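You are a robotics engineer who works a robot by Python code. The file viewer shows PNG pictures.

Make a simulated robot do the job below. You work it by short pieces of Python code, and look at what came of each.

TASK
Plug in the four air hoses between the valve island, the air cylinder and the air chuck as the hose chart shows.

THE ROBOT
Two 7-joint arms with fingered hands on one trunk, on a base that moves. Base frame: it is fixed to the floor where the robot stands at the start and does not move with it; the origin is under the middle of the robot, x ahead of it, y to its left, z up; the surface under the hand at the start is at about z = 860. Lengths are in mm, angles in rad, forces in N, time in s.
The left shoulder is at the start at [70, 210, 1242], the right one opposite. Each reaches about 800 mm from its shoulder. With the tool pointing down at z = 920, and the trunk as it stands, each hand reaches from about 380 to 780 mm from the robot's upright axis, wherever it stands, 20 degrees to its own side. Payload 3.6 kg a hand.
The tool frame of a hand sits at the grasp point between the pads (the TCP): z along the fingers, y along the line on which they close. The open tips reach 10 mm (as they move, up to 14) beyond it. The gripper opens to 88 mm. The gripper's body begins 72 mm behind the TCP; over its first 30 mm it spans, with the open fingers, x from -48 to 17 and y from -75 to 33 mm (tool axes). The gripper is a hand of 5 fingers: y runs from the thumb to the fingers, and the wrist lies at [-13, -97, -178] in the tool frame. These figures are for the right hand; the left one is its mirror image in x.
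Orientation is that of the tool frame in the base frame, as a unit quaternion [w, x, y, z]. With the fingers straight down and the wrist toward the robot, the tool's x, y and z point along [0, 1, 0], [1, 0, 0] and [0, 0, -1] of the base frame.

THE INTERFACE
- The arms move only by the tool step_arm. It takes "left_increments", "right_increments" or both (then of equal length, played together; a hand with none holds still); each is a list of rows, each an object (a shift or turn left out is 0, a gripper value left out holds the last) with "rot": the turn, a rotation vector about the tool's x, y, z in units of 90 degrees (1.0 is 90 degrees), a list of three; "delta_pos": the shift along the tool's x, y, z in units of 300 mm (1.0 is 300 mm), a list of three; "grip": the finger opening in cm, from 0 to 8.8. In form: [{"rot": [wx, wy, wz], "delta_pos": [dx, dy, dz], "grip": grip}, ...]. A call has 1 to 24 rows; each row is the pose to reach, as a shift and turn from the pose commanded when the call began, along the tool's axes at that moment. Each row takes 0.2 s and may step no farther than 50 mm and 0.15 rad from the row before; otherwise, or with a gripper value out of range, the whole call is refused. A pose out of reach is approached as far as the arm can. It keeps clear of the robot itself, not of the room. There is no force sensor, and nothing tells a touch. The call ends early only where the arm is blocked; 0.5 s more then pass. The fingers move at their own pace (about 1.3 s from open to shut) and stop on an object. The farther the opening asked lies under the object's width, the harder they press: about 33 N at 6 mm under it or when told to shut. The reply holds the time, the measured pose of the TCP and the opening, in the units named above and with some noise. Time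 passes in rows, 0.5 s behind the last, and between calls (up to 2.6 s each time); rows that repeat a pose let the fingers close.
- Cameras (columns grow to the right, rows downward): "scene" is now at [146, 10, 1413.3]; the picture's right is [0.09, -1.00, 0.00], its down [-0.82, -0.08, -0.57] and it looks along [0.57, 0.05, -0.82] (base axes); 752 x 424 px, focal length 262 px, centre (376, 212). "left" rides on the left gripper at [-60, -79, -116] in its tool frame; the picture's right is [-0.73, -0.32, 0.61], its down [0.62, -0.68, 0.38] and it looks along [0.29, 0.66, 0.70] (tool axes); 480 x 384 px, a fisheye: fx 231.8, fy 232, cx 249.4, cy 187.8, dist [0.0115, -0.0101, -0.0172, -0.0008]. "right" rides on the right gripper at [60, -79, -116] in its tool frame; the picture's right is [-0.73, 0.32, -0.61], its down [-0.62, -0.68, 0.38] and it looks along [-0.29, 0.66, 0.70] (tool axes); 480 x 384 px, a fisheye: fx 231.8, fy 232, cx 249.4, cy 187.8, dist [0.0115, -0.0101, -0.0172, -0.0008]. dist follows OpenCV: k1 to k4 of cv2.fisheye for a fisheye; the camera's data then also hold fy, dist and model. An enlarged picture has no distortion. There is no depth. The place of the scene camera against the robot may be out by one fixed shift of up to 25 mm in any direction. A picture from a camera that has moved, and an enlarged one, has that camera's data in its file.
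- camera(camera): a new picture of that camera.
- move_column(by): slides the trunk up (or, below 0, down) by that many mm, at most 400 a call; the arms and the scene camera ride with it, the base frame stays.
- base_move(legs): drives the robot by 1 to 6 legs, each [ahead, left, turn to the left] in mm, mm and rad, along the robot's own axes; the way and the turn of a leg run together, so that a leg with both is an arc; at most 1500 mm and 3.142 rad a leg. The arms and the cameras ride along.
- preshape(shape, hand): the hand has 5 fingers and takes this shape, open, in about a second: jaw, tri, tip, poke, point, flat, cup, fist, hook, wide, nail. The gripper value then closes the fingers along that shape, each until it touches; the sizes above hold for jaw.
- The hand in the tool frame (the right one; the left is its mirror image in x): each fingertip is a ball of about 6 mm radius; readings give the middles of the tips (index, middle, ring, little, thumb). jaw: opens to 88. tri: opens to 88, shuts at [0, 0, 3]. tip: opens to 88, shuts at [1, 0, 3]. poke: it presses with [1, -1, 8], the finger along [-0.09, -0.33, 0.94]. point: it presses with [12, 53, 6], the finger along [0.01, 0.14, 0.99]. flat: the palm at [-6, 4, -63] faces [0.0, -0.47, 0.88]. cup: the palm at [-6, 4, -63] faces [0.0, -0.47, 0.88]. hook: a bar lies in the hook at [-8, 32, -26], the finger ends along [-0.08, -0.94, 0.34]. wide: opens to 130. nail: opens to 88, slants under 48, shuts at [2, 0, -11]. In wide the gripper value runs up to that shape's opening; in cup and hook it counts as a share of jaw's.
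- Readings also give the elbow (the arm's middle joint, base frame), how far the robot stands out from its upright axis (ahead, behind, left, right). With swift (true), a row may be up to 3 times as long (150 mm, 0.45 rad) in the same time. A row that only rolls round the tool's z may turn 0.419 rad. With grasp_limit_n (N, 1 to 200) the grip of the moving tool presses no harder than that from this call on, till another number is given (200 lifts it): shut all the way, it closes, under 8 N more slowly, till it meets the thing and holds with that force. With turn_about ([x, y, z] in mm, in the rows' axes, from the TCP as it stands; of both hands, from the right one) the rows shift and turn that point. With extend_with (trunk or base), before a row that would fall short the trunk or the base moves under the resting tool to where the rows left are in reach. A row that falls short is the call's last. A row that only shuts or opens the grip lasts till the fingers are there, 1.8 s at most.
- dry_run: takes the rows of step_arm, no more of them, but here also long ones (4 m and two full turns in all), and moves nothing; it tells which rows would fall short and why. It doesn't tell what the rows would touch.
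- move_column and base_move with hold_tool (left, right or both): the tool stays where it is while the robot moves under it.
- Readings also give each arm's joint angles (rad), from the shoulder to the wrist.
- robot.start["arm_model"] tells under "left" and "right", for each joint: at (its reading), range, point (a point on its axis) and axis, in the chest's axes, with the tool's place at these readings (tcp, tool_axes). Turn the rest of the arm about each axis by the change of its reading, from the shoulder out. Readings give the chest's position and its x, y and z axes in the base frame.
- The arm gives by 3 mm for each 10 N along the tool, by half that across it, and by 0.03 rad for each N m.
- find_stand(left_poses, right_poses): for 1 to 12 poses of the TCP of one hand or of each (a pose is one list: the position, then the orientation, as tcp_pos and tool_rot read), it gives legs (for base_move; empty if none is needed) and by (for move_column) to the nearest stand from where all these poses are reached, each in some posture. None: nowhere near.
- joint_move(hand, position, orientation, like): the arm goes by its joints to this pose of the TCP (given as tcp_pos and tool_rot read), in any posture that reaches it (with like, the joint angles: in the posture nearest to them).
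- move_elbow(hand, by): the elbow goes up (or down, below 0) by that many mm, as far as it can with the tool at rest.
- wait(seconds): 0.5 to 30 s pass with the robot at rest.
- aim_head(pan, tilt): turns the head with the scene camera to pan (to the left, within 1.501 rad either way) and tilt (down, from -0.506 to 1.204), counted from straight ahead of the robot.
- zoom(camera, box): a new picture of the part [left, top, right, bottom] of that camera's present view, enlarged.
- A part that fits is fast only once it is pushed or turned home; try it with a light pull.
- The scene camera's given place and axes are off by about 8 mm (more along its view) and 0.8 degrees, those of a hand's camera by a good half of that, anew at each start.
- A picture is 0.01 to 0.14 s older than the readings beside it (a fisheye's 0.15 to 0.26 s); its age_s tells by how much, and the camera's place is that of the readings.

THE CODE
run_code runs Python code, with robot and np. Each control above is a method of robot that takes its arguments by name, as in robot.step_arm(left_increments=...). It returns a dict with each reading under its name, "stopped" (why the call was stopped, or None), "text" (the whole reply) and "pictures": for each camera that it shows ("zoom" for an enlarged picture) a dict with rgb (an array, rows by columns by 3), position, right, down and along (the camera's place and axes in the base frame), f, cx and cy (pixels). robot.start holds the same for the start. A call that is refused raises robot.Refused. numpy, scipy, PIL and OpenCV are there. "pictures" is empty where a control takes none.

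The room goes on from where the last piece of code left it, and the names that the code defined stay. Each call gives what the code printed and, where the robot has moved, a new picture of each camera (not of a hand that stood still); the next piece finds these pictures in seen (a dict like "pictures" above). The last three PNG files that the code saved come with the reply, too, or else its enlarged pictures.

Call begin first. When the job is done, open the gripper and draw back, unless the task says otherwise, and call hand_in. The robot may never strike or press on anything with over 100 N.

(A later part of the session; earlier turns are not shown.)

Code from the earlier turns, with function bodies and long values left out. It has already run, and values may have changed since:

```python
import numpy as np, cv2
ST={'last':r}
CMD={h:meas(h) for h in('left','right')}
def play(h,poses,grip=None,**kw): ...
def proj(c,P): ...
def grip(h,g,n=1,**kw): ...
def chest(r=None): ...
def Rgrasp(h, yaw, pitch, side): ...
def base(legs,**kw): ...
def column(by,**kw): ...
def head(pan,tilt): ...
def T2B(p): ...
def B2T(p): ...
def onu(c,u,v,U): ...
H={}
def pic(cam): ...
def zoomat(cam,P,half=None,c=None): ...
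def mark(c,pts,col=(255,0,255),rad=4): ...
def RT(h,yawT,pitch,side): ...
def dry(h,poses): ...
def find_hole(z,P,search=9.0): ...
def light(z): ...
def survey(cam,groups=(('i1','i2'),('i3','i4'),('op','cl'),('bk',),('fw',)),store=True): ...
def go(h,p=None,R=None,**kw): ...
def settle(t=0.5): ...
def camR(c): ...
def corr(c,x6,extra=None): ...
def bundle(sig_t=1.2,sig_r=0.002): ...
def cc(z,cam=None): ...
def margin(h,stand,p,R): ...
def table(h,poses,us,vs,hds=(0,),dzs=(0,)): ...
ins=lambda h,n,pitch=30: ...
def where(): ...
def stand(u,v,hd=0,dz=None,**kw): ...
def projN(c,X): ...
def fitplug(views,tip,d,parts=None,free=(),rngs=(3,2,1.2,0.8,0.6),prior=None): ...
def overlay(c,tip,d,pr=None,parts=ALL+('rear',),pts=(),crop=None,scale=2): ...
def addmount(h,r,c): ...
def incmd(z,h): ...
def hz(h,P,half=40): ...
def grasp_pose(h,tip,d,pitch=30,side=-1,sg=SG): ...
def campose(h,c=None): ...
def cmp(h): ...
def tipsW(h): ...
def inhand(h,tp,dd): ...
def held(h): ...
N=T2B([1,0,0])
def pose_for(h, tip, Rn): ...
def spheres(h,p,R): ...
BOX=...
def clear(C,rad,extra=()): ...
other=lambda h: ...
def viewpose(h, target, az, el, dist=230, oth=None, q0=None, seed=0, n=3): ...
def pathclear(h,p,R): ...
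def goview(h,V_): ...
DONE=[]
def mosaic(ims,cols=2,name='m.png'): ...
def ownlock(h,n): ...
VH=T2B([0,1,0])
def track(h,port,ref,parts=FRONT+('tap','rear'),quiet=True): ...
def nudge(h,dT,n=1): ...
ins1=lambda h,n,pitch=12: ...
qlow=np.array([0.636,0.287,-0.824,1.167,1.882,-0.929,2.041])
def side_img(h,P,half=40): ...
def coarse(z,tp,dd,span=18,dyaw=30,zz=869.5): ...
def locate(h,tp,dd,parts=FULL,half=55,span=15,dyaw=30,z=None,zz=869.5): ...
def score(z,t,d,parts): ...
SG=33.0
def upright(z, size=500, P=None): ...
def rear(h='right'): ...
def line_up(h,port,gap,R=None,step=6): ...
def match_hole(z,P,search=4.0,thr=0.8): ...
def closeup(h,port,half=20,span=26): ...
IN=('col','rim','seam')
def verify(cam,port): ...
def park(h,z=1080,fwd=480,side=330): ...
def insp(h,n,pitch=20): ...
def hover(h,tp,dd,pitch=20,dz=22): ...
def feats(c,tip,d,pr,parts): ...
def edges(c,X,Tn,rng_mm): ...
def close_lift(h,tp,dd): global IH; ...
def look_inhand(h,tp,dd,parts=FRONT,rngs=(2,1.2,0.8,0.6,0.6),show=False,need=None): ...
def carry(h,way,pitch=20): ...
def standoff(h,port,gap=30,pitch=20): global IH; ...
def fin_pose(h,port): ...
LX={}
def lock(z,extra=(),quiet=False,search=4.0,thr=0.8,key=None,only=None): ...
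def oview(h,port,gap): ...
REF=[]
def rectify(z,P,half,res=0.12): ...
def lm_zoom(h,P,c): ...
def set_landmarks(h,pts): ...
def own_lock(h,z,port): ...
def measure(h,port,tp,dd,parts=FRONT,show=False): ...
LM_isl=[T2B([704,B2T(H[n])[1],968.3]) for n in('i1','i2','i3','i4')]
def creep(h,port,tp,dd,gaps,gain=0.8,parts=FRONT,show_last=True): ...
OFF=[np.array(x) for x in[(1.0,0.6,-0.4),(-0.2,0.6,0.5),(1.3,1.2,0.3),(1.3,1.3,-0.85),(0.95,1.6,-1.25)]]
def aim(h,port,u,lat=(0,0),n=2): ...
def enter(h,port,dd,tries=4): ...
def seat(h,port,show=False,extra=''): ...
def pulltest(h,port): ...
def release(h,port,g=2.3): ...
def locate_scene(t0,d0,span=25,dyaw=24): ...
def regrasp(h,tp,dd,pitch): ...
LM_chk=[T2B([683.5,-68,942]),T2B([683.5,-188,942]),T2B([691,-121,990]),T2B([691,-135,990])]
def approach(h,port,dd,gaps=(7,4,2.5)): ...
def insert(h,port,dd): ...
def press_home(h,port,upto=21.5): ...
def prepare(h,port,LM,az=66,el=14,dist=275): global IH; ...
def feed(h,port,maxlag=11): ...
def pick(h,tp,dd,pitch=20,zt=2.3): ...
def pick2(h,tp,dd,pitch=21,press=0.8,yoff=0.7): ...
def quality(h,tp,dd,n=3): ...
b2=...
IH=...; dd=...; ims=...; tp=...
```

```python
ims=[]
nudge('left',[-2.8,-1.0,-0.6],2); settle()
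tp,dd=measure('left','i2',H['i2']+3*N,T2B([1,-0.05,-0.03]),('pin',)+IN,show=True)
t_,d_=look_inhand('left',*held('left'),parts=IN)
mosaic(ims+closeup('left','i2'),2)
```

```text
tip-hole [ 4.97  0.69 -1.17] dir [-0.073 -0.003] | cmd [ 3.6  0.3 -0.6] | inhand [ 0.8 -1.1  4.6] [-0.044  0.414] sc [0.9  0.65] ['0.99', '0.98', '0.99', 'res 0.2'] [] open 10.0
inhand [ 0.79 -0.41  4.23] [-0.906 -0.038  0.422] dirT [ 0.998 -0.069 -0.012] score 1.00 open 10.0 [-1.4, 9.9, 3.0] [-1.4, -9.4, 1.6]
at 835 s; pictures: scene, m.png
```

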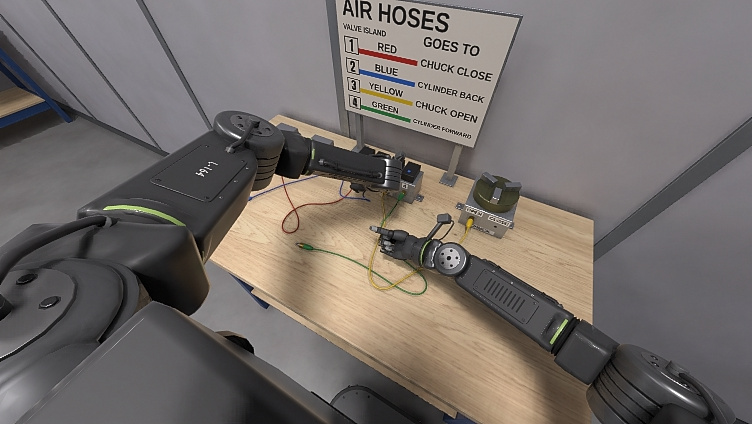

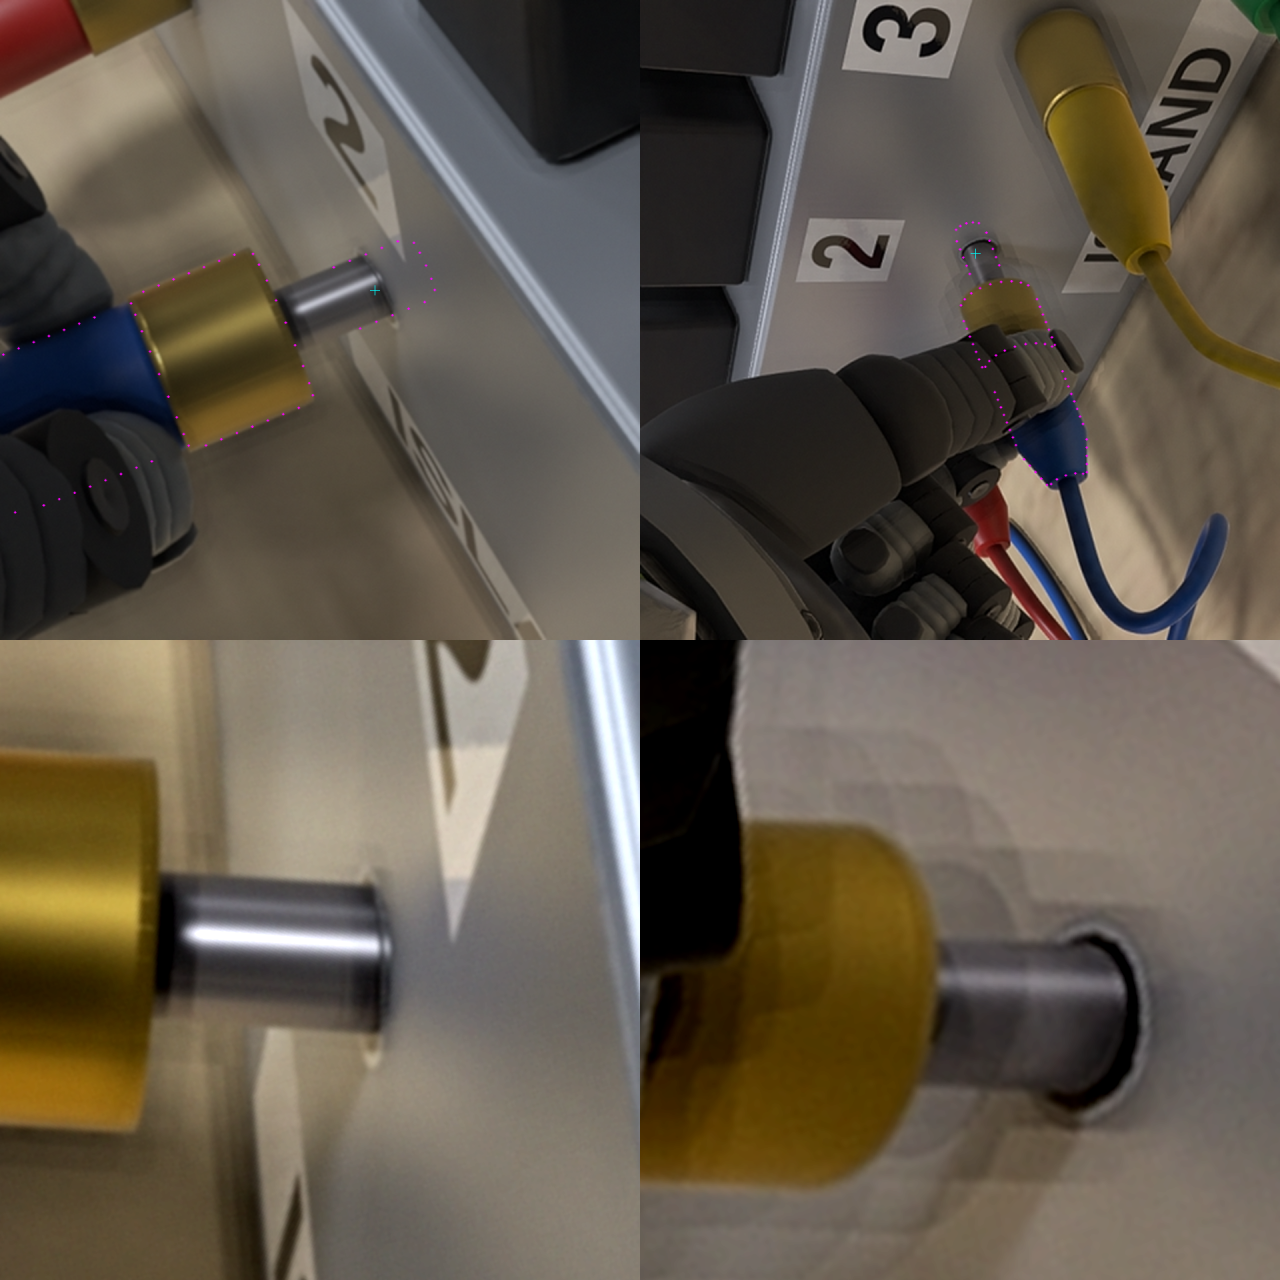

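```python
def feed2(h,port,tp,dd,stop=None,maxn=14,maxlag=10.5):
    prev=0; c0=None
    for k in range(maxn):
        dT=B2T(dd); u=(tp-H[port])@N; lag=(held(h)[0]-H[port])@N+np.mean(OFF[-6:],0)[0]-u
        lat=np.clip(dT[1:]*22,-1.6,1.6)*(np.abs(dT[1:])>0.015); mis=np.abs(dT[1:]).max()
        fw=0.4 if mis>0.05 else (1.9 if lag<5 else 1.3)
        if lag>maxlag: raise RuntimeError('stalled')
        nudge(h,[fw,lat[0],lat[1]],2); settle(); prev=u
        best=None
        for du in(0.5,3.5):
            t,d=measure(h,port,H[port]+min(14.3,u+du)*N,dd,IN)
            if best is None or ST['sc']>best[0]: best=(ST['sc'],t,d)
            if ST['sc']>0.72: break
        sc_,tp,dd=best; u=(tp-H[port])@N
        assert ST['last'][h+'_opening']>2
        if u>12.5 or (stop and u>stop): return tp,dd
        assert sc_>0.5
    raise RuntimeError('too many')
ims=[]
try: tp,dd=feed2('left','i2',tp,dd,stop=7.0,maxn=6)
except Exception as ex: print('EX',repr(ex))
t_,d_=look_inhand('left',*held('left'),parts=IN)
mosaic(closeup('left','i2'),2)
```

```text
tip-hole [ 5.3   0.02 -0.58] dir [-0.035  0.034] | cmd [ 4.  -1.3 -0.6] | inhand [ 0.6 -1.2  4.6] [-0.005  0.379] sc [1.   0.68] ['0.99', '0.99', '0.99', 'res 0.3'] [] open 10.2
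tip-hole [ 7.74 -0.22 -0.45] dir [-0.032  0.   ] | cmd [ 5.9 -2.1  0.1] | inhand [ 0.1 -1.   4.8] [-0.002  0.412] sc [0.94 0.71] ['0.99', '0.98', '0.98', 'res 0.2'] [] open 10.2
inhand [ 0.29 -0.38  4.46] [-0.897  0.033  0.441] dirT [ 0.999  0.002 -0.032] score 0.94 open 10.2 [-1.4, 9.9, 3.0] [-2.2, -10.7, 1.6]
at 837 s; pictures: scene, m.png
```

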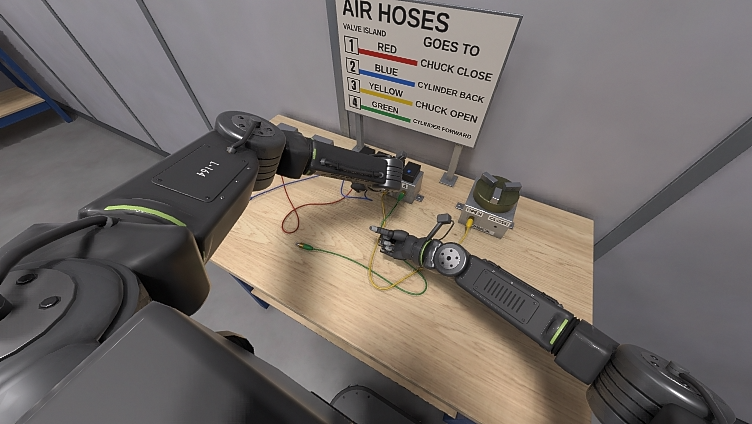

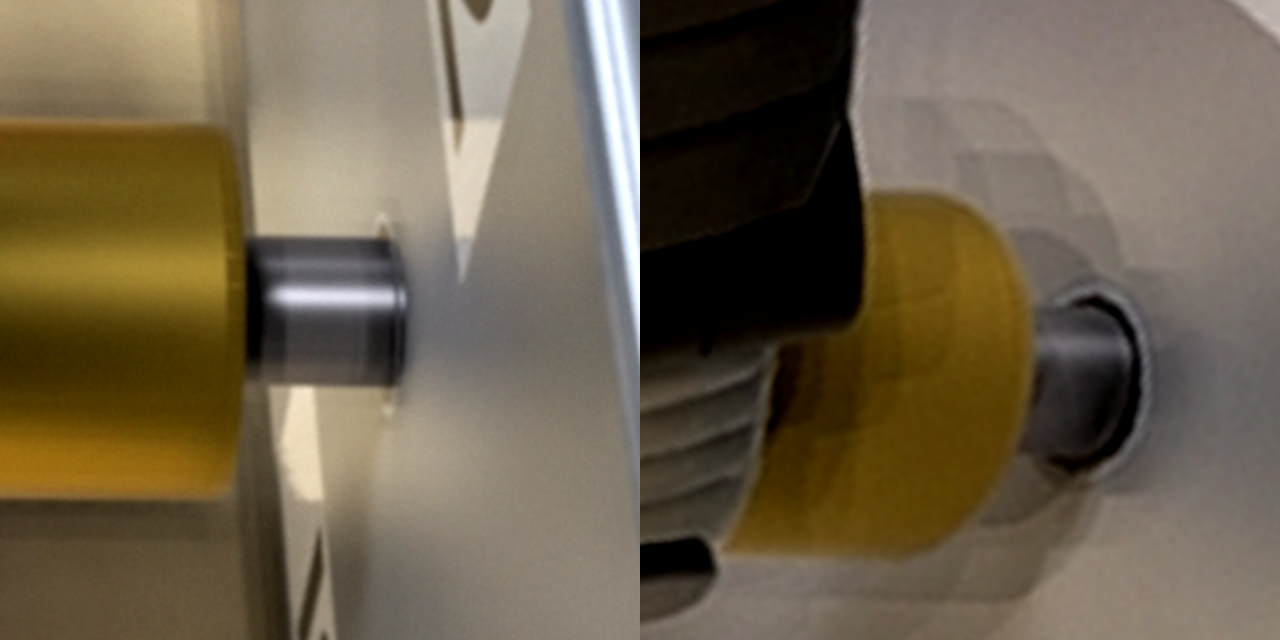

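```python
ims=[]
def regrip_in_port(h,port,tp,dd,zt=0.6):
    global IH
    grip(h,2.0); settle()
    tp,dd=measure(h,port,tp,dd,IN); assert ST['sc']>0.55 and (tp-H[port])@N>5
    t_,d_=look_inhand(h,*held(h),parts=IN); a,b=inhand(h,t_-SG*d_,d_); R=CMD[h][1]
    e=R@(a-np.array([0,0,zt])); assert np.linalg.norm(e)<8
    play(h,[(CMD[h][0]+e*k/3,R) for k in(1,2,3)]); settle()
    t_,d_=look_inhand(h,t_,d_,parts=IN)
    grip(h,0.0,grasp_limit_n=5); settle(); grip(h,0.0,n=3,grasp_limit_n=14); settle(1)
    t_,d_=look_inhand(h,t_,d_,parts=IN,need=2,show=True)
    tp,dd=measure(h,port,tp,dd,IN); assert ST['sc']>0.55
    IH=inhand(h,tp,dd); OFF.clear(); OFF.append(np.zeros(3))
    return tp,dd
try: tp,dd=regrip_in_port('left','i2',tp,dd)
except Exception as ex: print('EX',repr(ex))
mosaic(ims+closeup('left','i2'),3)
```

```text
tip-hole [ 7.6   0.25 -0.2 ] dir [-0.022  0.056] | cmd [ 5.9 -2.1  0.1] | inhand [ 2.2 -0.3  5.5] [0.01  0.359] sc [1.   0.63] ['0.98', '0.98', '0.98', 'res 0.1'] [] open 20.8
inhand [2.29 0.56 5.62] [-0.927  0.024  0.374] dirT [ 0.999 -0.007  0.042] score 1.00 open 20.8 [-0.4, 15.1, 3.7] [-0.3, -15.7, 2.4]
inhand [-0.17  0.51  1.21] [-0.928  0.025  0.373] dirT [ 0.999 -0.006  0.043] score 1.00 open 20.8 [-0.4, 15.1, 3.7] [-0.3, -15.7, 2.4]
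inhand [-0.8  -0.84  0.45] [-0.918  0.053  0.393] dirT [1.    0.022 0.02 ] score 1.00 open 6.8 [-1.5, 8.0, 4.4] [0.3, -10.5, 1.7]
tip-hole [ 7.9  0.1 -0.4] dir [0.    0.041] | cmd [ 5.9 -1.5 -5.4] | inhand [-1.1 -1.8 -0. ] [0.03  0.375] sc [1.   0.79] ['0.98', '0.98', 'res 0.3'] [] open 6.8
at 844 s; pictures: scene, left, m.png
```

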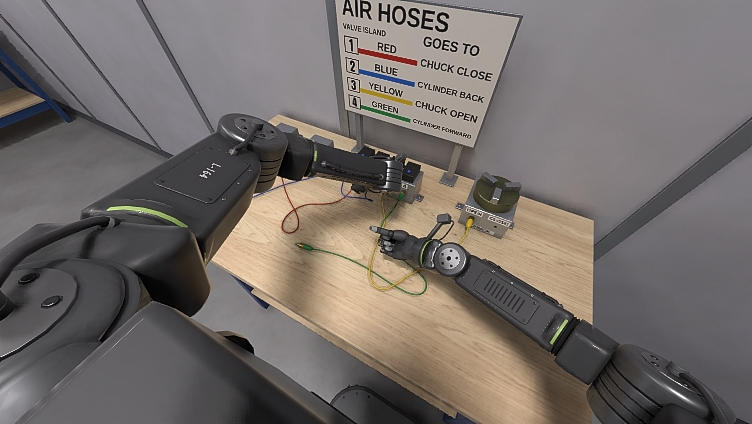

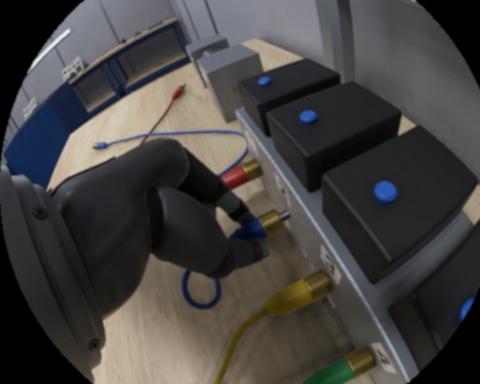

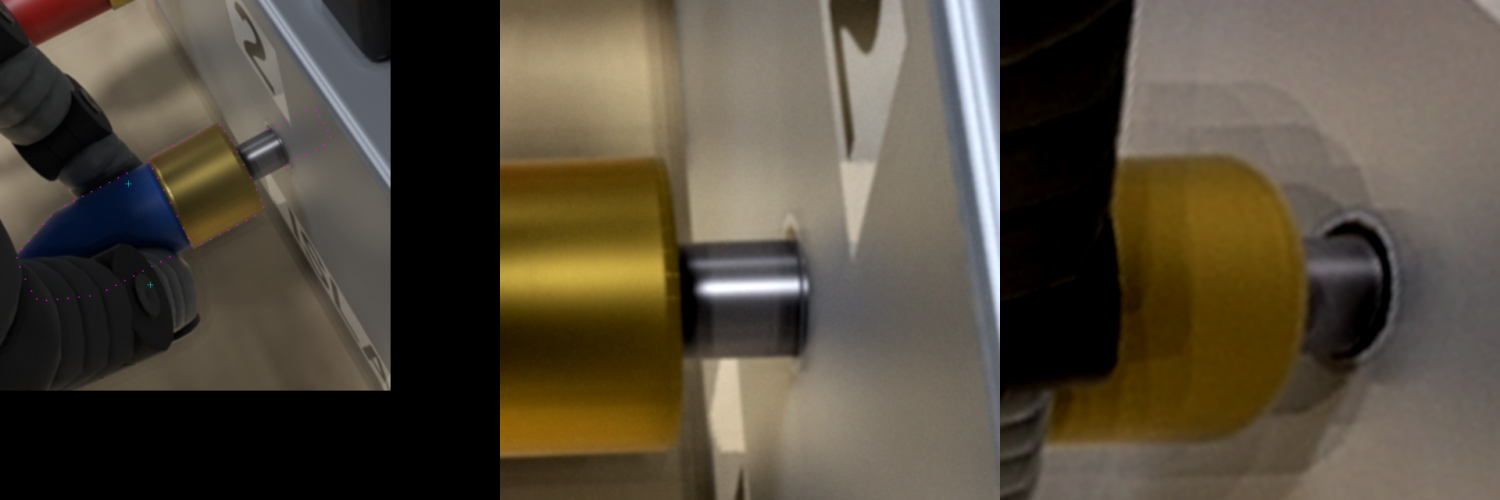

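```python
def finish(h,port):
    u,d=seat(h,port)
    for k in range(4):
        if ST['lag']>5.5 and k>0: break
        nudge(h,[1.3,0,0],2); settle(); u,d=seat(h,port,extra='press'); assert ST['last'][h+'_opening']>1.5
    pulltest(h,port)
ims=[]
try: tp,dd=feed2('left','i2',tp,dd); finish('left','i2')
except Exception as ex: print('EX',repr(ex)); ims+=closeup('left','i2')
mosaic(ims,2)
```

```text
tip-hole [ 8.09  0.11 -0.72] dir [-0.019  0.016] | cmd [9.8 0.1 0.5] | inhand [-0.3 -1.7 -0.2] [0.01  0.398] sc [1.   0.79] ['0.99'] [] open 6.8
tip-hole [ 8.67  0.9  -2.05] dir [-0.037  0.047] | cmd [11.7 -0.3  0.9] | inhand [ 1.2 -0.2  1.7] [-0.01   0.366] sc [0.88 0.79] ['0.98', '0.97', '0.98', 'res 0.4'] [] open 6.8
tip-hole [10.49 -0.57 -0.72] dir [-0.054  0.045] | cmd [13.6 -1.2  1.9] | inhand [ 0.6 -0.6  0.4] [-0.027  0.368] sc [0.94 0.45] ['0.96'] [] open 6.8
tip-hole [ 9.23  1.06 -2.26] dir [-0.007 -0.01 ] | cmd [13.6 -1.2  1.9] | inhand [ 1.5 -0.   1.3] [0.018 0.418] sc [0.75 0.76] ['0.98', '0.97', '0.97', 'res 0.3'] [] open 6.8
tip-hole [10.2   0.37 -1.81] dir [-0.042  0.019] | cmd [15.5 -1.2  1.9] | inhand [1.8 0.3 1.3] [-0.019  0.39 ] sc [0.84 0.79] ['0.98', '0.98', 'res 0.4'] [] open 7.0
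tip-hole [10.59 -0.01 -0.53] dir [-0.009 -0.01 ] | cmd [16.8 -2.1  2.3] | inhand [ 1.2 -0.8 -0.4] [0.016 0.417] sc [0.97 0.68] ['0.97', '0.97', '0.97', 'res 0.3'] [] open 7.3
tip-hole [10.83 -0.09 -0.25] dir [-0.001  0.001] | cmd [18.1 -2.1  2.3] | inhand [ 1.4 -0.4 -0.2] [0.025 0.405] sc [1.   0.61] ['0.98', '0.97', '0.98', 'res 0.3'] [] open 6.4
tip-hole [13.93 -0.01 -0.25] dir [0.014 0.009] | cmd [19.4 -2.1  2.3] | inhand [ 0.9 -0.   0.1] [0.041 0.399] sc [0.97 0.61] ['0.98', '0.97', '0.98', 'res 0.3'] [] open 6.3
 depth 14.46 dir [ 0.008 -0.009] sc 0.71 [] | cmd 19.40 | shift [-4.3  0.9 -0.9] [ 0.012 -0.021] sc 0.97 open 6.3
press depth 14.94 dir [-0.013 -0.011] sc 0.71 [] | cmd 20.70 | shift [-4.5  0.7 -0.7] [ 0.002 -0.035] sc 1.00 open 6.3
home depth 14.95 dir [-0.024 -0.007] sc 0.71 [] | cmd 20.70 | shift [-4.5  0.7 -0.9] [ 0.002 -0.033] sc 1.00 open 6.3
pull depth 15.27 dir [-0.022  0.007] sc 0.79 [] | cmd 11.95 | shift [-0.7  0.7 -0.1] [ 0.006 -0.027] sc 1.00 open 7.4
at 857 s; pictures: scene, left, m.png
```

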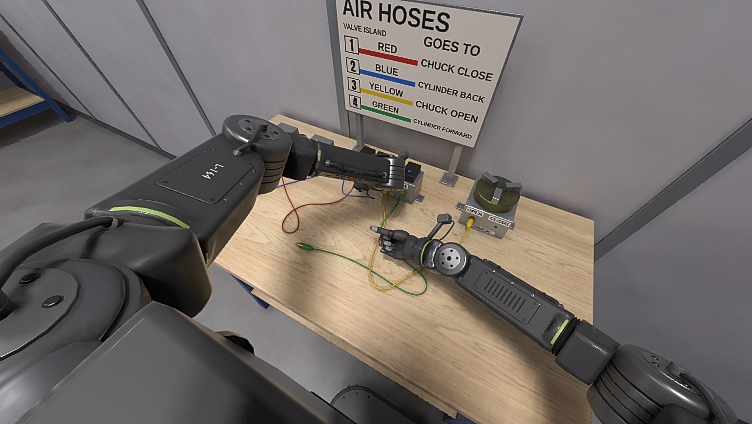

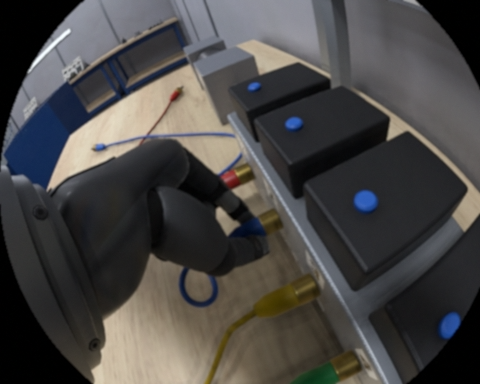

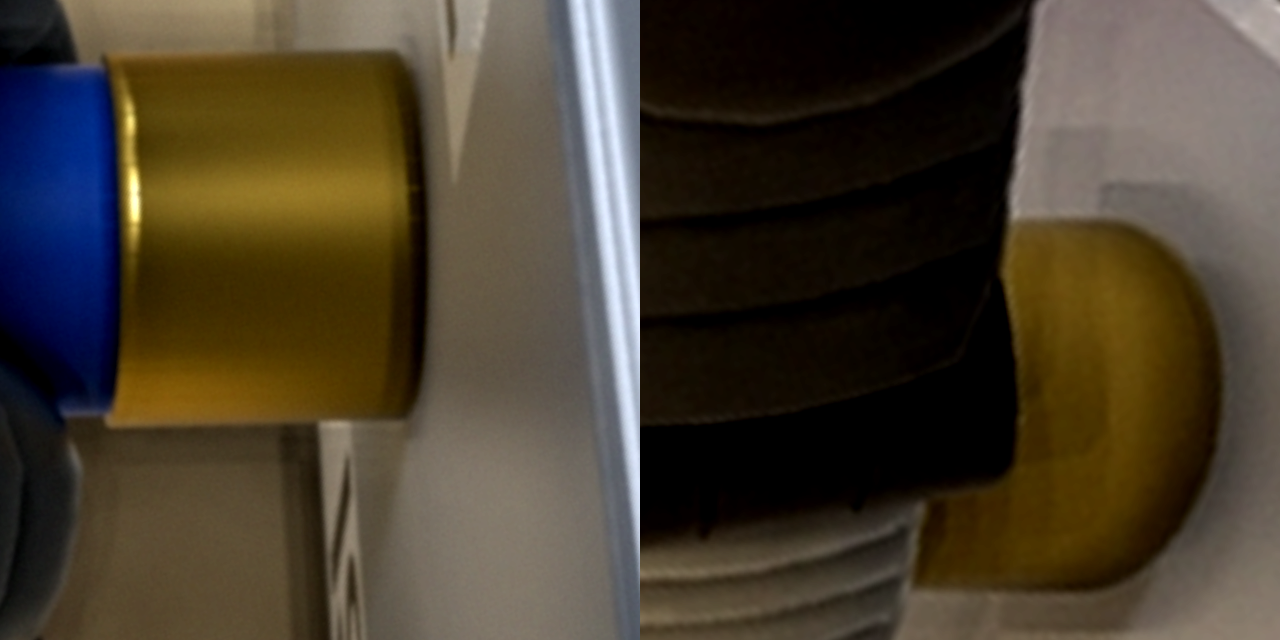

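```python
import inspect
ims=[]
release('left','i2')
try:
    ims.append(verify('right','i2'))
except Exception as e: print('ver',e)
park('right')
go('left',T2B([540,210,1060]),RT('left',-50,10,1)); park('left')
print(where(), DONE)
mosaic(ims,2)
```

```text
i2 depth 15.39 [ 1.    -0.023  0.016] sc 0.97 locks 0
left at [ 577.3   61.6 1059.6] err [ 1.629 -3.995 -0.4  ] rot err [-0.    -0.003 -0.004] open 24.4 q [1.92, 1.19, -2.22, 2.094, 0.799, -1.166, 1.909] t 871.4
(np.float64(34.68998658043), np.float64(-113.3016100108449), np.float64(-0.43338157096681584), 62.59999999999991) ['i3', 'i4', 'op', 'i1', 'i2']
at 874 s; pictures: scene, right, left, m.png
```

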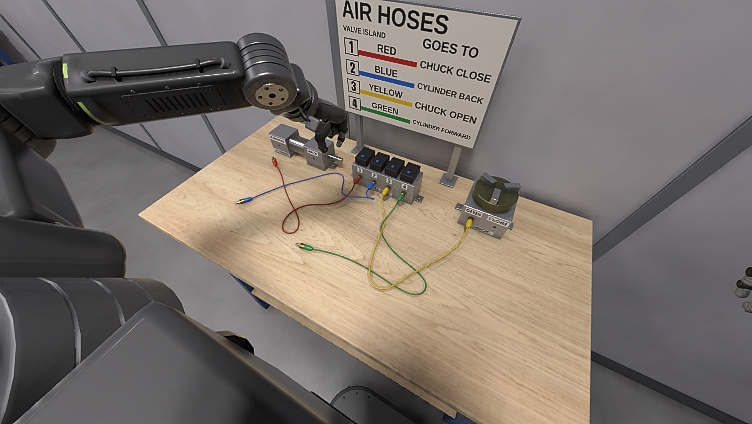

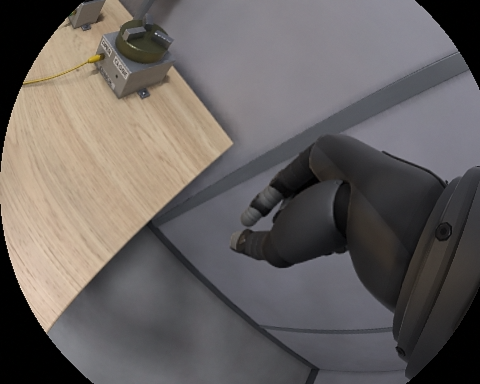

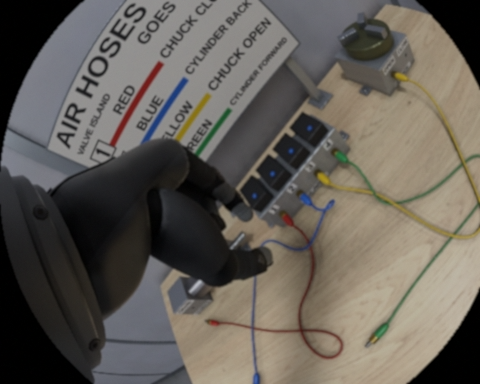

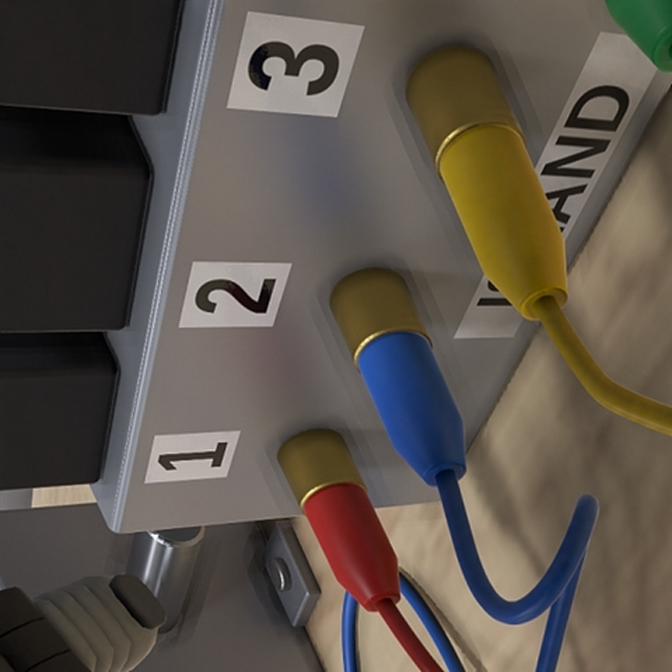

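```python
ims=[]
tp,dd=locate_scene(T2B([426,551,869.5]),T2B([np.cos(np.radians(145)),np.sin(np.radians(145)),0]),span=35,dyaw=30)
print(BOX); print(LM_isl and [B2T(p).round(1) for p in LM_isl], [B2T(p).round(1) for p in LM_chk])
mosaic(ims,2)
```

```text
plug [427.454 549.648 869.571] yaw 143.5 score 0.95
[((0, 1100), (-600, 1000), (0, 860)), ((682, 745), (75, 292), (860, 968)), ((682, 800), (-195, -62), (860, 992)), ((682, 755), (400, 632), (860, 942)), ((700, 730), (345, 400), (885, 915)), ((785, 1000), (-600, 1000), (860, 1400)), ((640, 683), (np.float64(150.07549838746175), np.float64(166.07549838746175)), (893, 912)), ((640, 683), (np.float64(100.00646374104944), np.float64(116.00646374104944)), (893, 912)), ((640, 683), (np.float64(-103.73629079331033), np.float64(-87.73629079331033)), (893, 912)), ((640, 683), (np.float64(250.29040301674314), np.float64(266.29040301674314)), (893, 912)), ((640, 683), (np.float64(200.19297102912668), np.float64(216.19297102912668)), (893, 912))]
[array([704. , 258.3, 968.3]), array([704. , 208.2, 968.3]), array([704. , 158.1, 968.3]), array([704. , 108. , 968.3])] [array([683.5, -68. , 942. ]), array([ 683.5, -188. ,  942. ]), array([ 691., -121.,  990.]), array([ 691., -135.,  990.])]
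at 874 s; pictures: m.png
```

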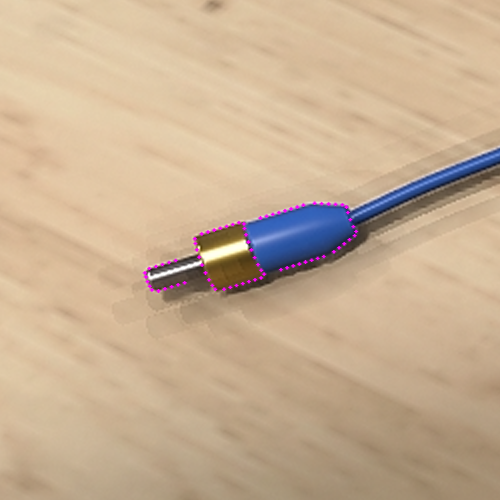

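```python
b1=(tp,dd)
for h in('right','left'):
    G,Rg=grasp_pose(h,tp,dd,21,1,SG)
    print(h,'grasp y',B2T(Rg[:,1]),'z',B2T(Rg[:,2]),'wrist',B2T(G+Rg@np.array([-13 if h=='right' else 13,-97,-178])))
h='right'
G,Rg=grasp_pose(h,tp,dd,21,1,SG)
table(h,[(G,Rg),(T2B([520,520,910]),RT(h,70,21,1))]+insp(h,'bk')[1:],(-40,32),(500,600,700,760,830,900),dzs=(40,))
```

```text
right grasp y [0.595 0.803 0.   ] z [-0.288  0.213 -0.934] wrist [ 457.917  406.324 1033.2  ]
left grasp y [-0.595 -0.803  0.   ] z [-0.288  0.213 -0.934] wrist [ 573.443  562.175 1033.2  ]
hd 0 dz 40 v (500, 600, 700, 760, 830, 900)
  u -40 0.66 0.29  --  | 0.64 0.36  --  | 0.54 0.50  --  | 0.47 0.60 0.23 | 0.37 0.75  --  | 0.23 0.88  -- 
  u 32 0.68 0.15 0.02 | 0.69 0.22 0.09 | 0.64 0.40 0.13 | 0.57 0.52 0.15 | 0.47 0.60 0.21 | 0.35 0.73 0.29
at 874 s; pictures: none, as the robot has not moved
```

```python
ims=[]
stand(15,760,0)
stand(30,760,0)
head(-0.45,0.95)
tp,dd=locate_scene(*b1,span=15,dyaw=12); b1=(tp,dd)
mosaic(ims,2)
```

```text
base [206.7, 709.7, -0.284] None chest [213.2, 712.5, 1304.4] t 878.5
stand [ 19.2 738.9  -1.5  61.4]
base [223.6, 732.0, -0.264] None chest [228.1, 731.1, 1305.7] t 880.6
stand [ 29.9 764.8  -0.4  62.7]
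plug [426.19  553.155 870.415] yaw 144.6 score 0.86
at 882 s; pictures: scene, right, left, m.png
```

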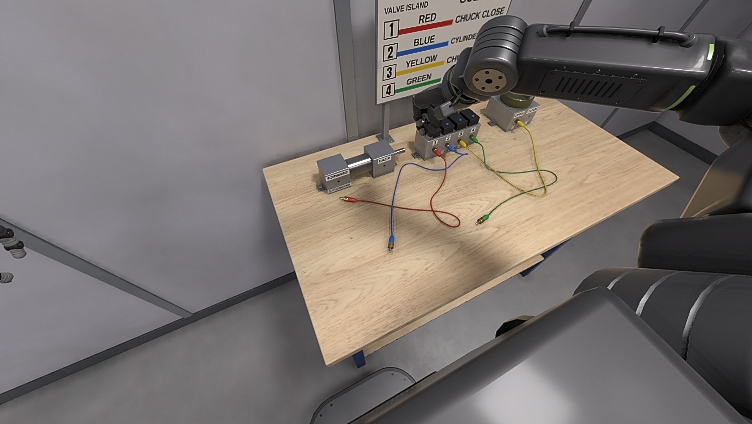

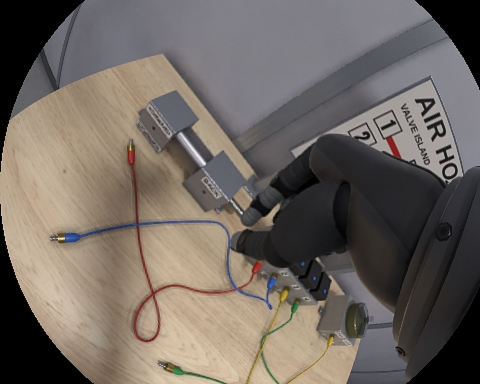

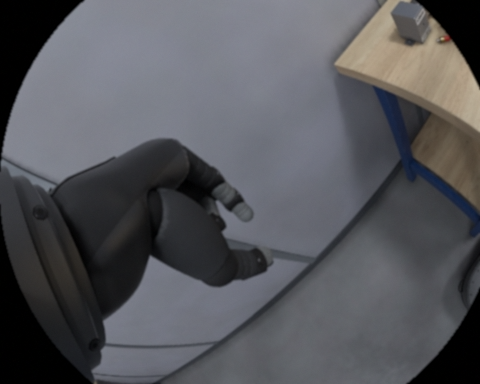

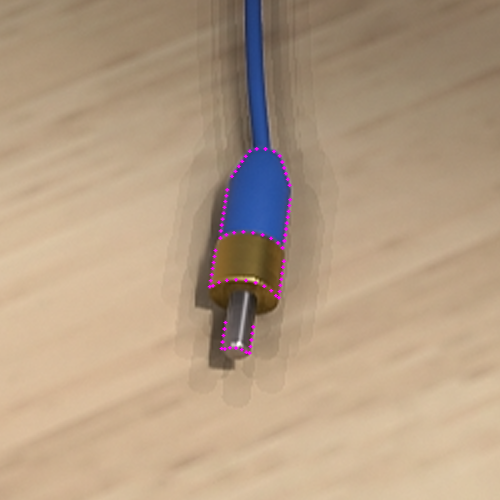

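```python
ims=[]
for n in('fw','bk'):
    z=cc(zoomat('scene',H[n],70)); im=z['rgb'].copy()
    uv=proj(z,H[n]); cv2.circle(im,(int(uv[0]),int(uv[1])),14,(255,0,255),1); ims.append(im)
print(ims[0].shape)
mosaic(ims,2)
```

```text
(424, 752, 3)
at 882 s; pictures: m.png
```

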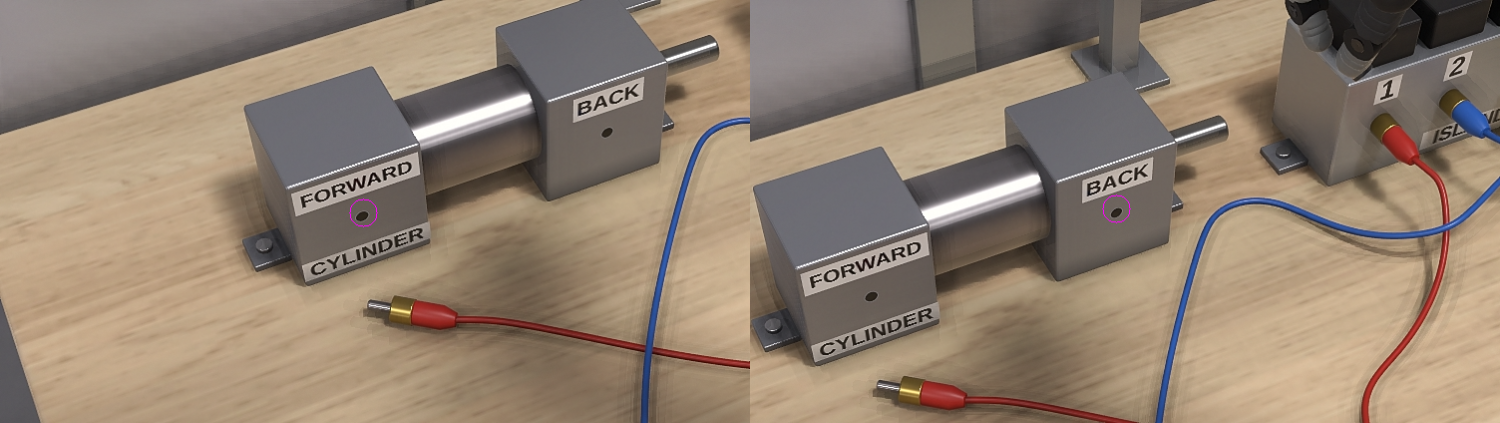

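```python
ims=[]
def topview(cam='scene',u0=300,u1=720,v0=-250,v1=700,s=1.6,zz=864):
    z=cc(zoomat(cam,T2B([(u0+u1)/2,(v0+v1)/2,zz]),max(u1-u0,v1-v0)/2*0.8))
    U,V=np.meshgrid(np.arange(u1,u0,-1/s),np.arange(v1,v0,-1/s),indexing='ij')
    P=U[...,None]*N+V[...,None]*VH+np.array([0,0,zz])
    d=P-z['position']; x=d@z['right']/(d@z['along'])*z['f']+z['cx']; y=d@z['down']/(d@z['along'])*z['f']+z['cy']
    im=cv2.remap(z['rgb'],x.astype('f4'),y.astype('f4'),cv2.INTER_CUBIC)
    for u in range(int(np.ceil(u0/100)*100),u1,100):
        j=int((u1-u)*s); cv2.line(im,(0,j),(12,j),(0,0,0),1); cv2.putText(im,str(u),(14,j+4),0,0.45,(0,0,0),1)
        for v in range(int(np.ceil(v0/100)*100),v1,100): cv2.circle(im,(int((v1-v)*s),j),1,(0,0,0),-1)
    for v in range(int(np.ceil(v0/100)*100),v1,100):
        i=int((v1-v)*s); cv2.putText(im,str(v),(i-14,im.shape[0]-6),0,0.45,(0,0,0),1)
    return im
from PIL import Image
Image.fromarray(topview('scene',300,720,-100,700)).save('top.png')
for P in([610,255,868],[545,480,866],[440,360,866]):
    ims.append(zoomat('right',T2B(P),45)['rgb'])
mosaic(ims,3)
```

```text
at 882 s; pictures: top.png, m.png
```

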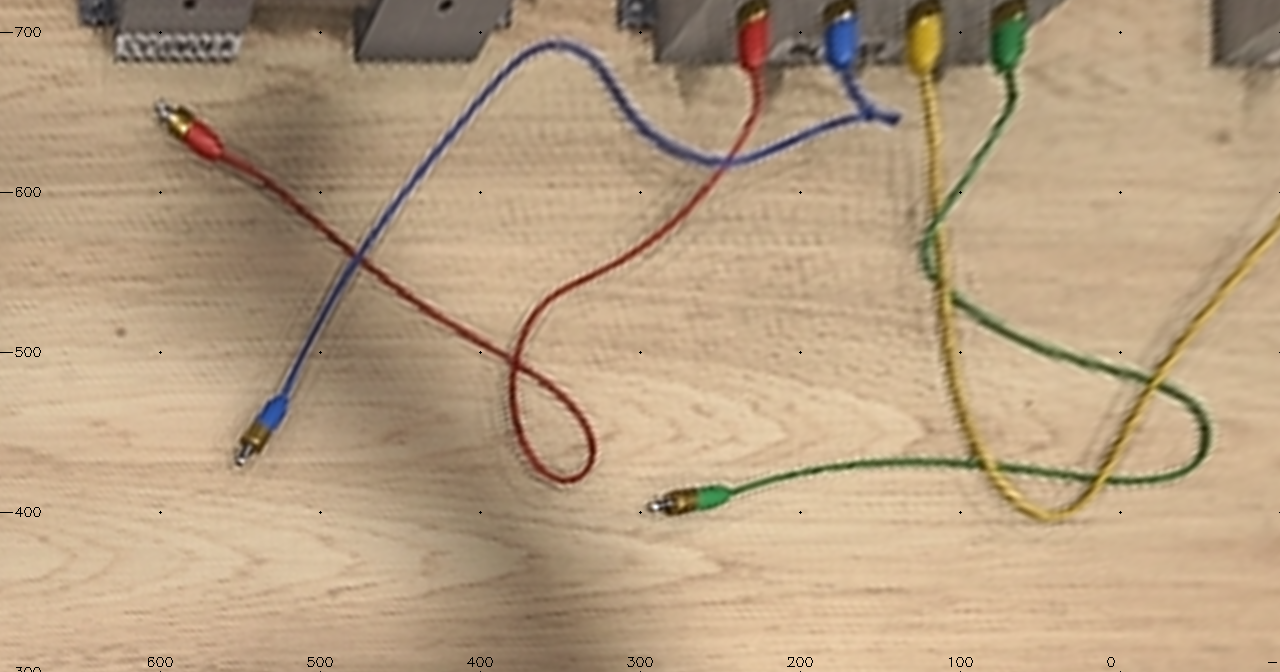

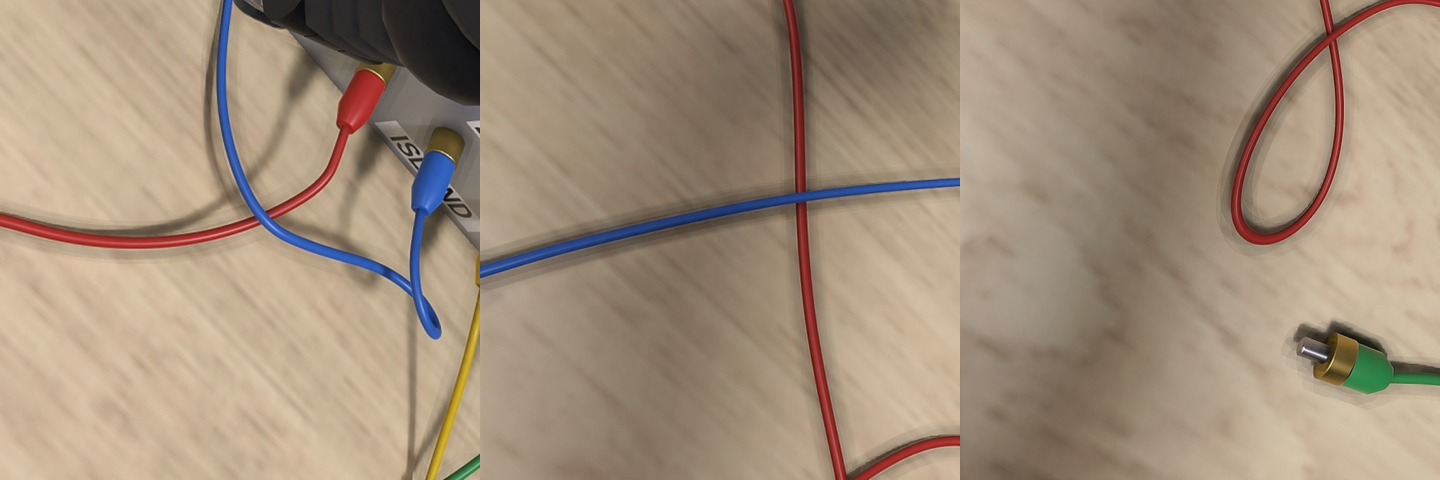

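```python
ims=[]
h='right'
G,Rg=grasp_pose(h,*b1,21,1,SG)
print(pathclear(h,G+[0,0,110],Rg))
tp,dd=hover(h,*b1,pitch=21)
mosaic(ims,2)
```

```text
[110.617 500.829]
right at [574.9 399.3 892.5] err [ 0.195 -1.131 -0.984] rot err [ 0.002 -0.003 -0.002] open 21.7 q [1.265, 1.065, -1.997, 1.6, 2.395, -0.56, -1.007] t 886.4
inhand [-9.67 -0.25 22.89] [0.933 0.011 0.358] dirT [-0.809  0.588 -0.   ] score 0.94 open 21.7 [-0.3, 18.5, 3.7] [0.4, -19.4, 3.5]
at 887 s; pictures: scene, right, m.png
```

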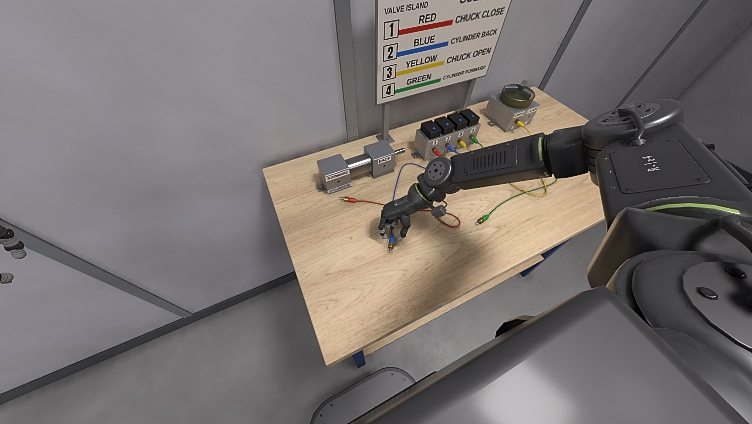

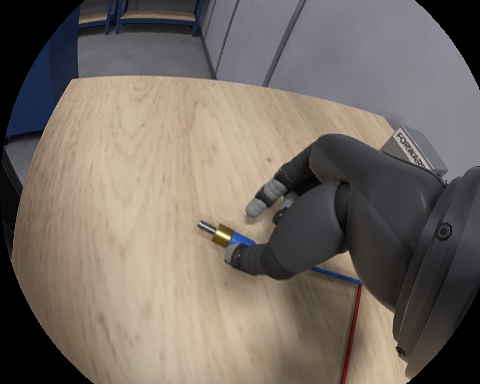

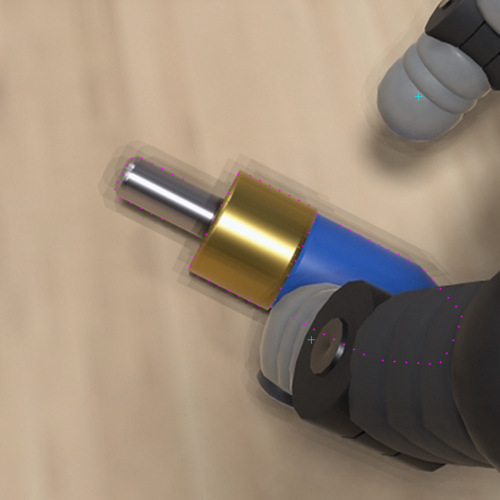

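```python
ims=[]
tp,dd=pick2(h,tp,dd)
mosaic(ims,2)
```

```text
inhand [-3.17 -0.7   7.85] [0.932 0.008 0.361] dirT [-0.805  0.594 -0.003] score 0.96 open 21.6 [-0.3, 18.5, 3.7] [0.4, -19.4, 3.5]
inhand [0.21 0.75 2.48] [ 0.932 -0.     0.362] dirT [-0.805  0.594 -0.004] score 0.96 open 22.2 [-0.3, 18.5, 3.7] [-0.2, -17.8, 3.6]
inhand [ 0.37 -2.59  2.75] [ 0.932 -0.011  0.363] dirT [-0.811  0.585 -0.005] score 0.96 open 4.9 [0.5, 8.4, 4.2] [1.3, -12.6, 3.4]
Traceback (most recent call last):
  File "code105", line 2, in <module>
    tp,dd=pick2(h,tp,dd)
          ~~~~~^^^^^^^^^
  File "code89", line 13, in pick2
    return close_lift(h,tp,dd)
  File "code58", line 33, in close_lift
    tp,dd=look_inhand(h,tp,dd,show=True,need=5); IH=inhand(h,tp,dd)
          ~~~~~~~~~~~^^^^^^^^^^^^^^^^^^^^^^^^^^
  File "code59", line 21, in look_inhand
    if need: assert ST['last'][h+'_opening']>need and np.linalg.norm(a-PINCH)<6,'plug not held as expected'
                    ^^^^^^^^^^^^^^^^^^^^^^^^^^^^^^^^^^^^^^^^^^^^^^^^^^^^^^^^^^^
AssertionError: plug not held as expected
at 893 s; pictures: scene, right, 2185_zoom.png, 2190_zoom.png, 2196_zoom.png
```

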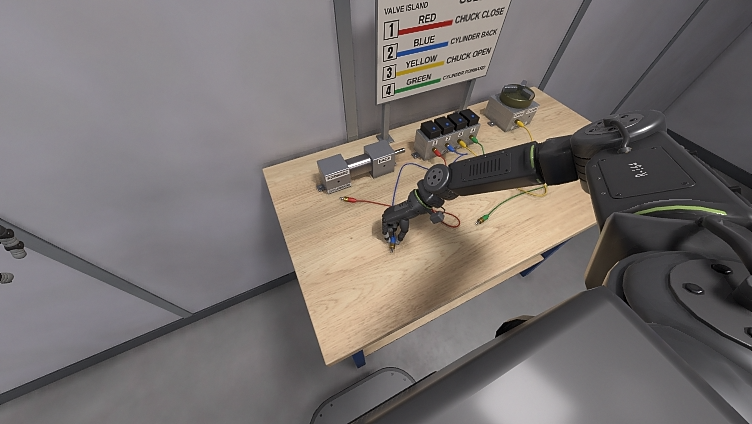

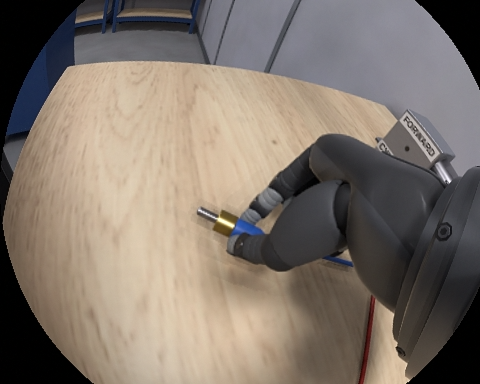

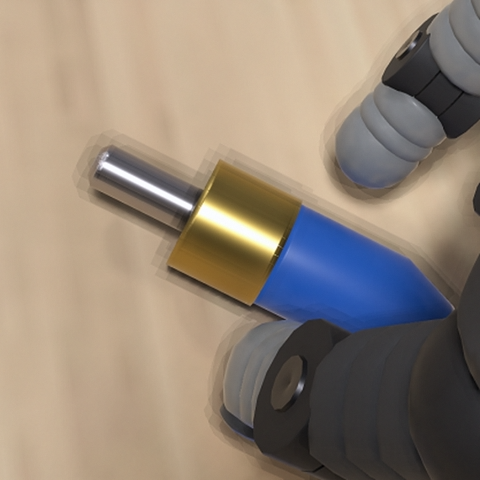

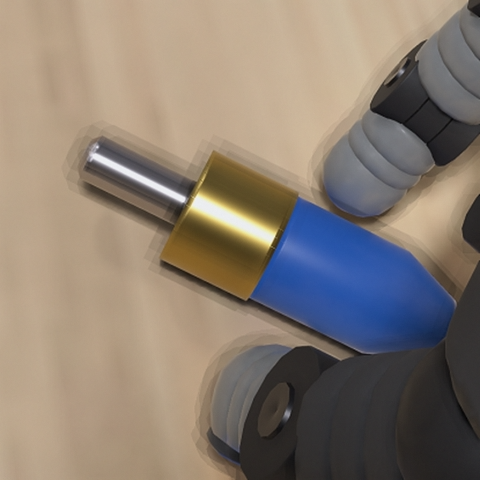

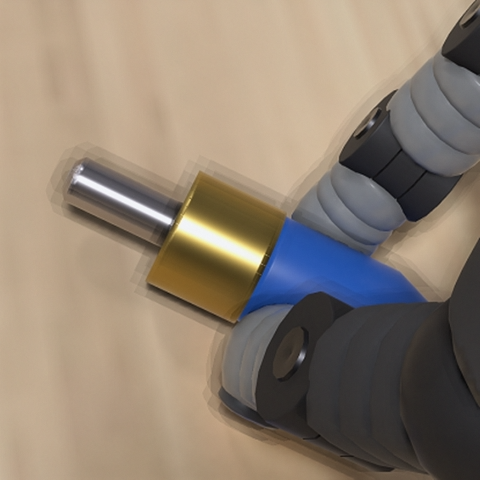

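```python
ims=[]
def close_lift2(h,tp,dd):
    global IH
    tp,dd=look_inhand(h,tp,dd,need=3.5); IH=inhand(h,tp,dd)
    go(h,CMD[h][0]+[0,0,10],step=4,verbose=False); settle(1)
    tp,dd=look_inhand(h,*held(h),need=3.5)
    grip(h,0.0,n=3,grasp_limit_n=14); settle(1.5)
    tp,dd=look_inhand(h,tp,dd,show=True,need=3.5); IH=inhand(h,tp,dd)
    return tp,dd
def close_lift(h,tp,dd):
    grip(h,0.0,grasp_limit_n=5); settle()
    grip(h,0.0,n=3,grasp_limit_n=10); settle(1)
    return close_lift2(h,tp,dd)
tp,dd=close_lift2(h,tp,dd)
mosaic(ims,2)
```

```text
inhand [ 0.34 -2.55  2.81] [ 0.932 -0.01   0.363] dirT [-0.811  0.586 -0.005] score 0.96 open 4.9 [0.5, 8.4, 4.2] [1.3, -12.6, 3.4]
inhand [ 0.55 -2.62  2.98] [ 0.933 -0.052  0.357] dirT [-0.834  0.552  0.001] score 0.94 open 3.3 [2.1, 9.5, 4.3] [1.3, -12.6, 3.4]
Traceback (most recent call last):
  File "code106", line 14, in <module>
    tp,dd=close_lift2(h,tp,dd)
          ~~~~~~~~~~~^^^^^^^^^
  File "code106", line 6, in close_lift2
    tp,dd=look_inhand(h,*held(h),need=3.5)
          ~~~~~~~~~~~^^^^^^^^^^^^^^^^^^^^^
  File "code59", line 21, in look_inhand
    if need: assert ST['last'][h+'_opening']>need and np.linalg.norm(a-PINCH)<6,'plug not held as expected'
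                    ^^^^^^^^^^^^^^^^^^^^^^^^^^^^^^^^^^^^^^^^^^^^^^^^^^^^^^^^^^^
AssertionError: plug not held as expected
at 896 s; pictures: scene, right, 2199_zoom.png, 2204_zoom.png
```

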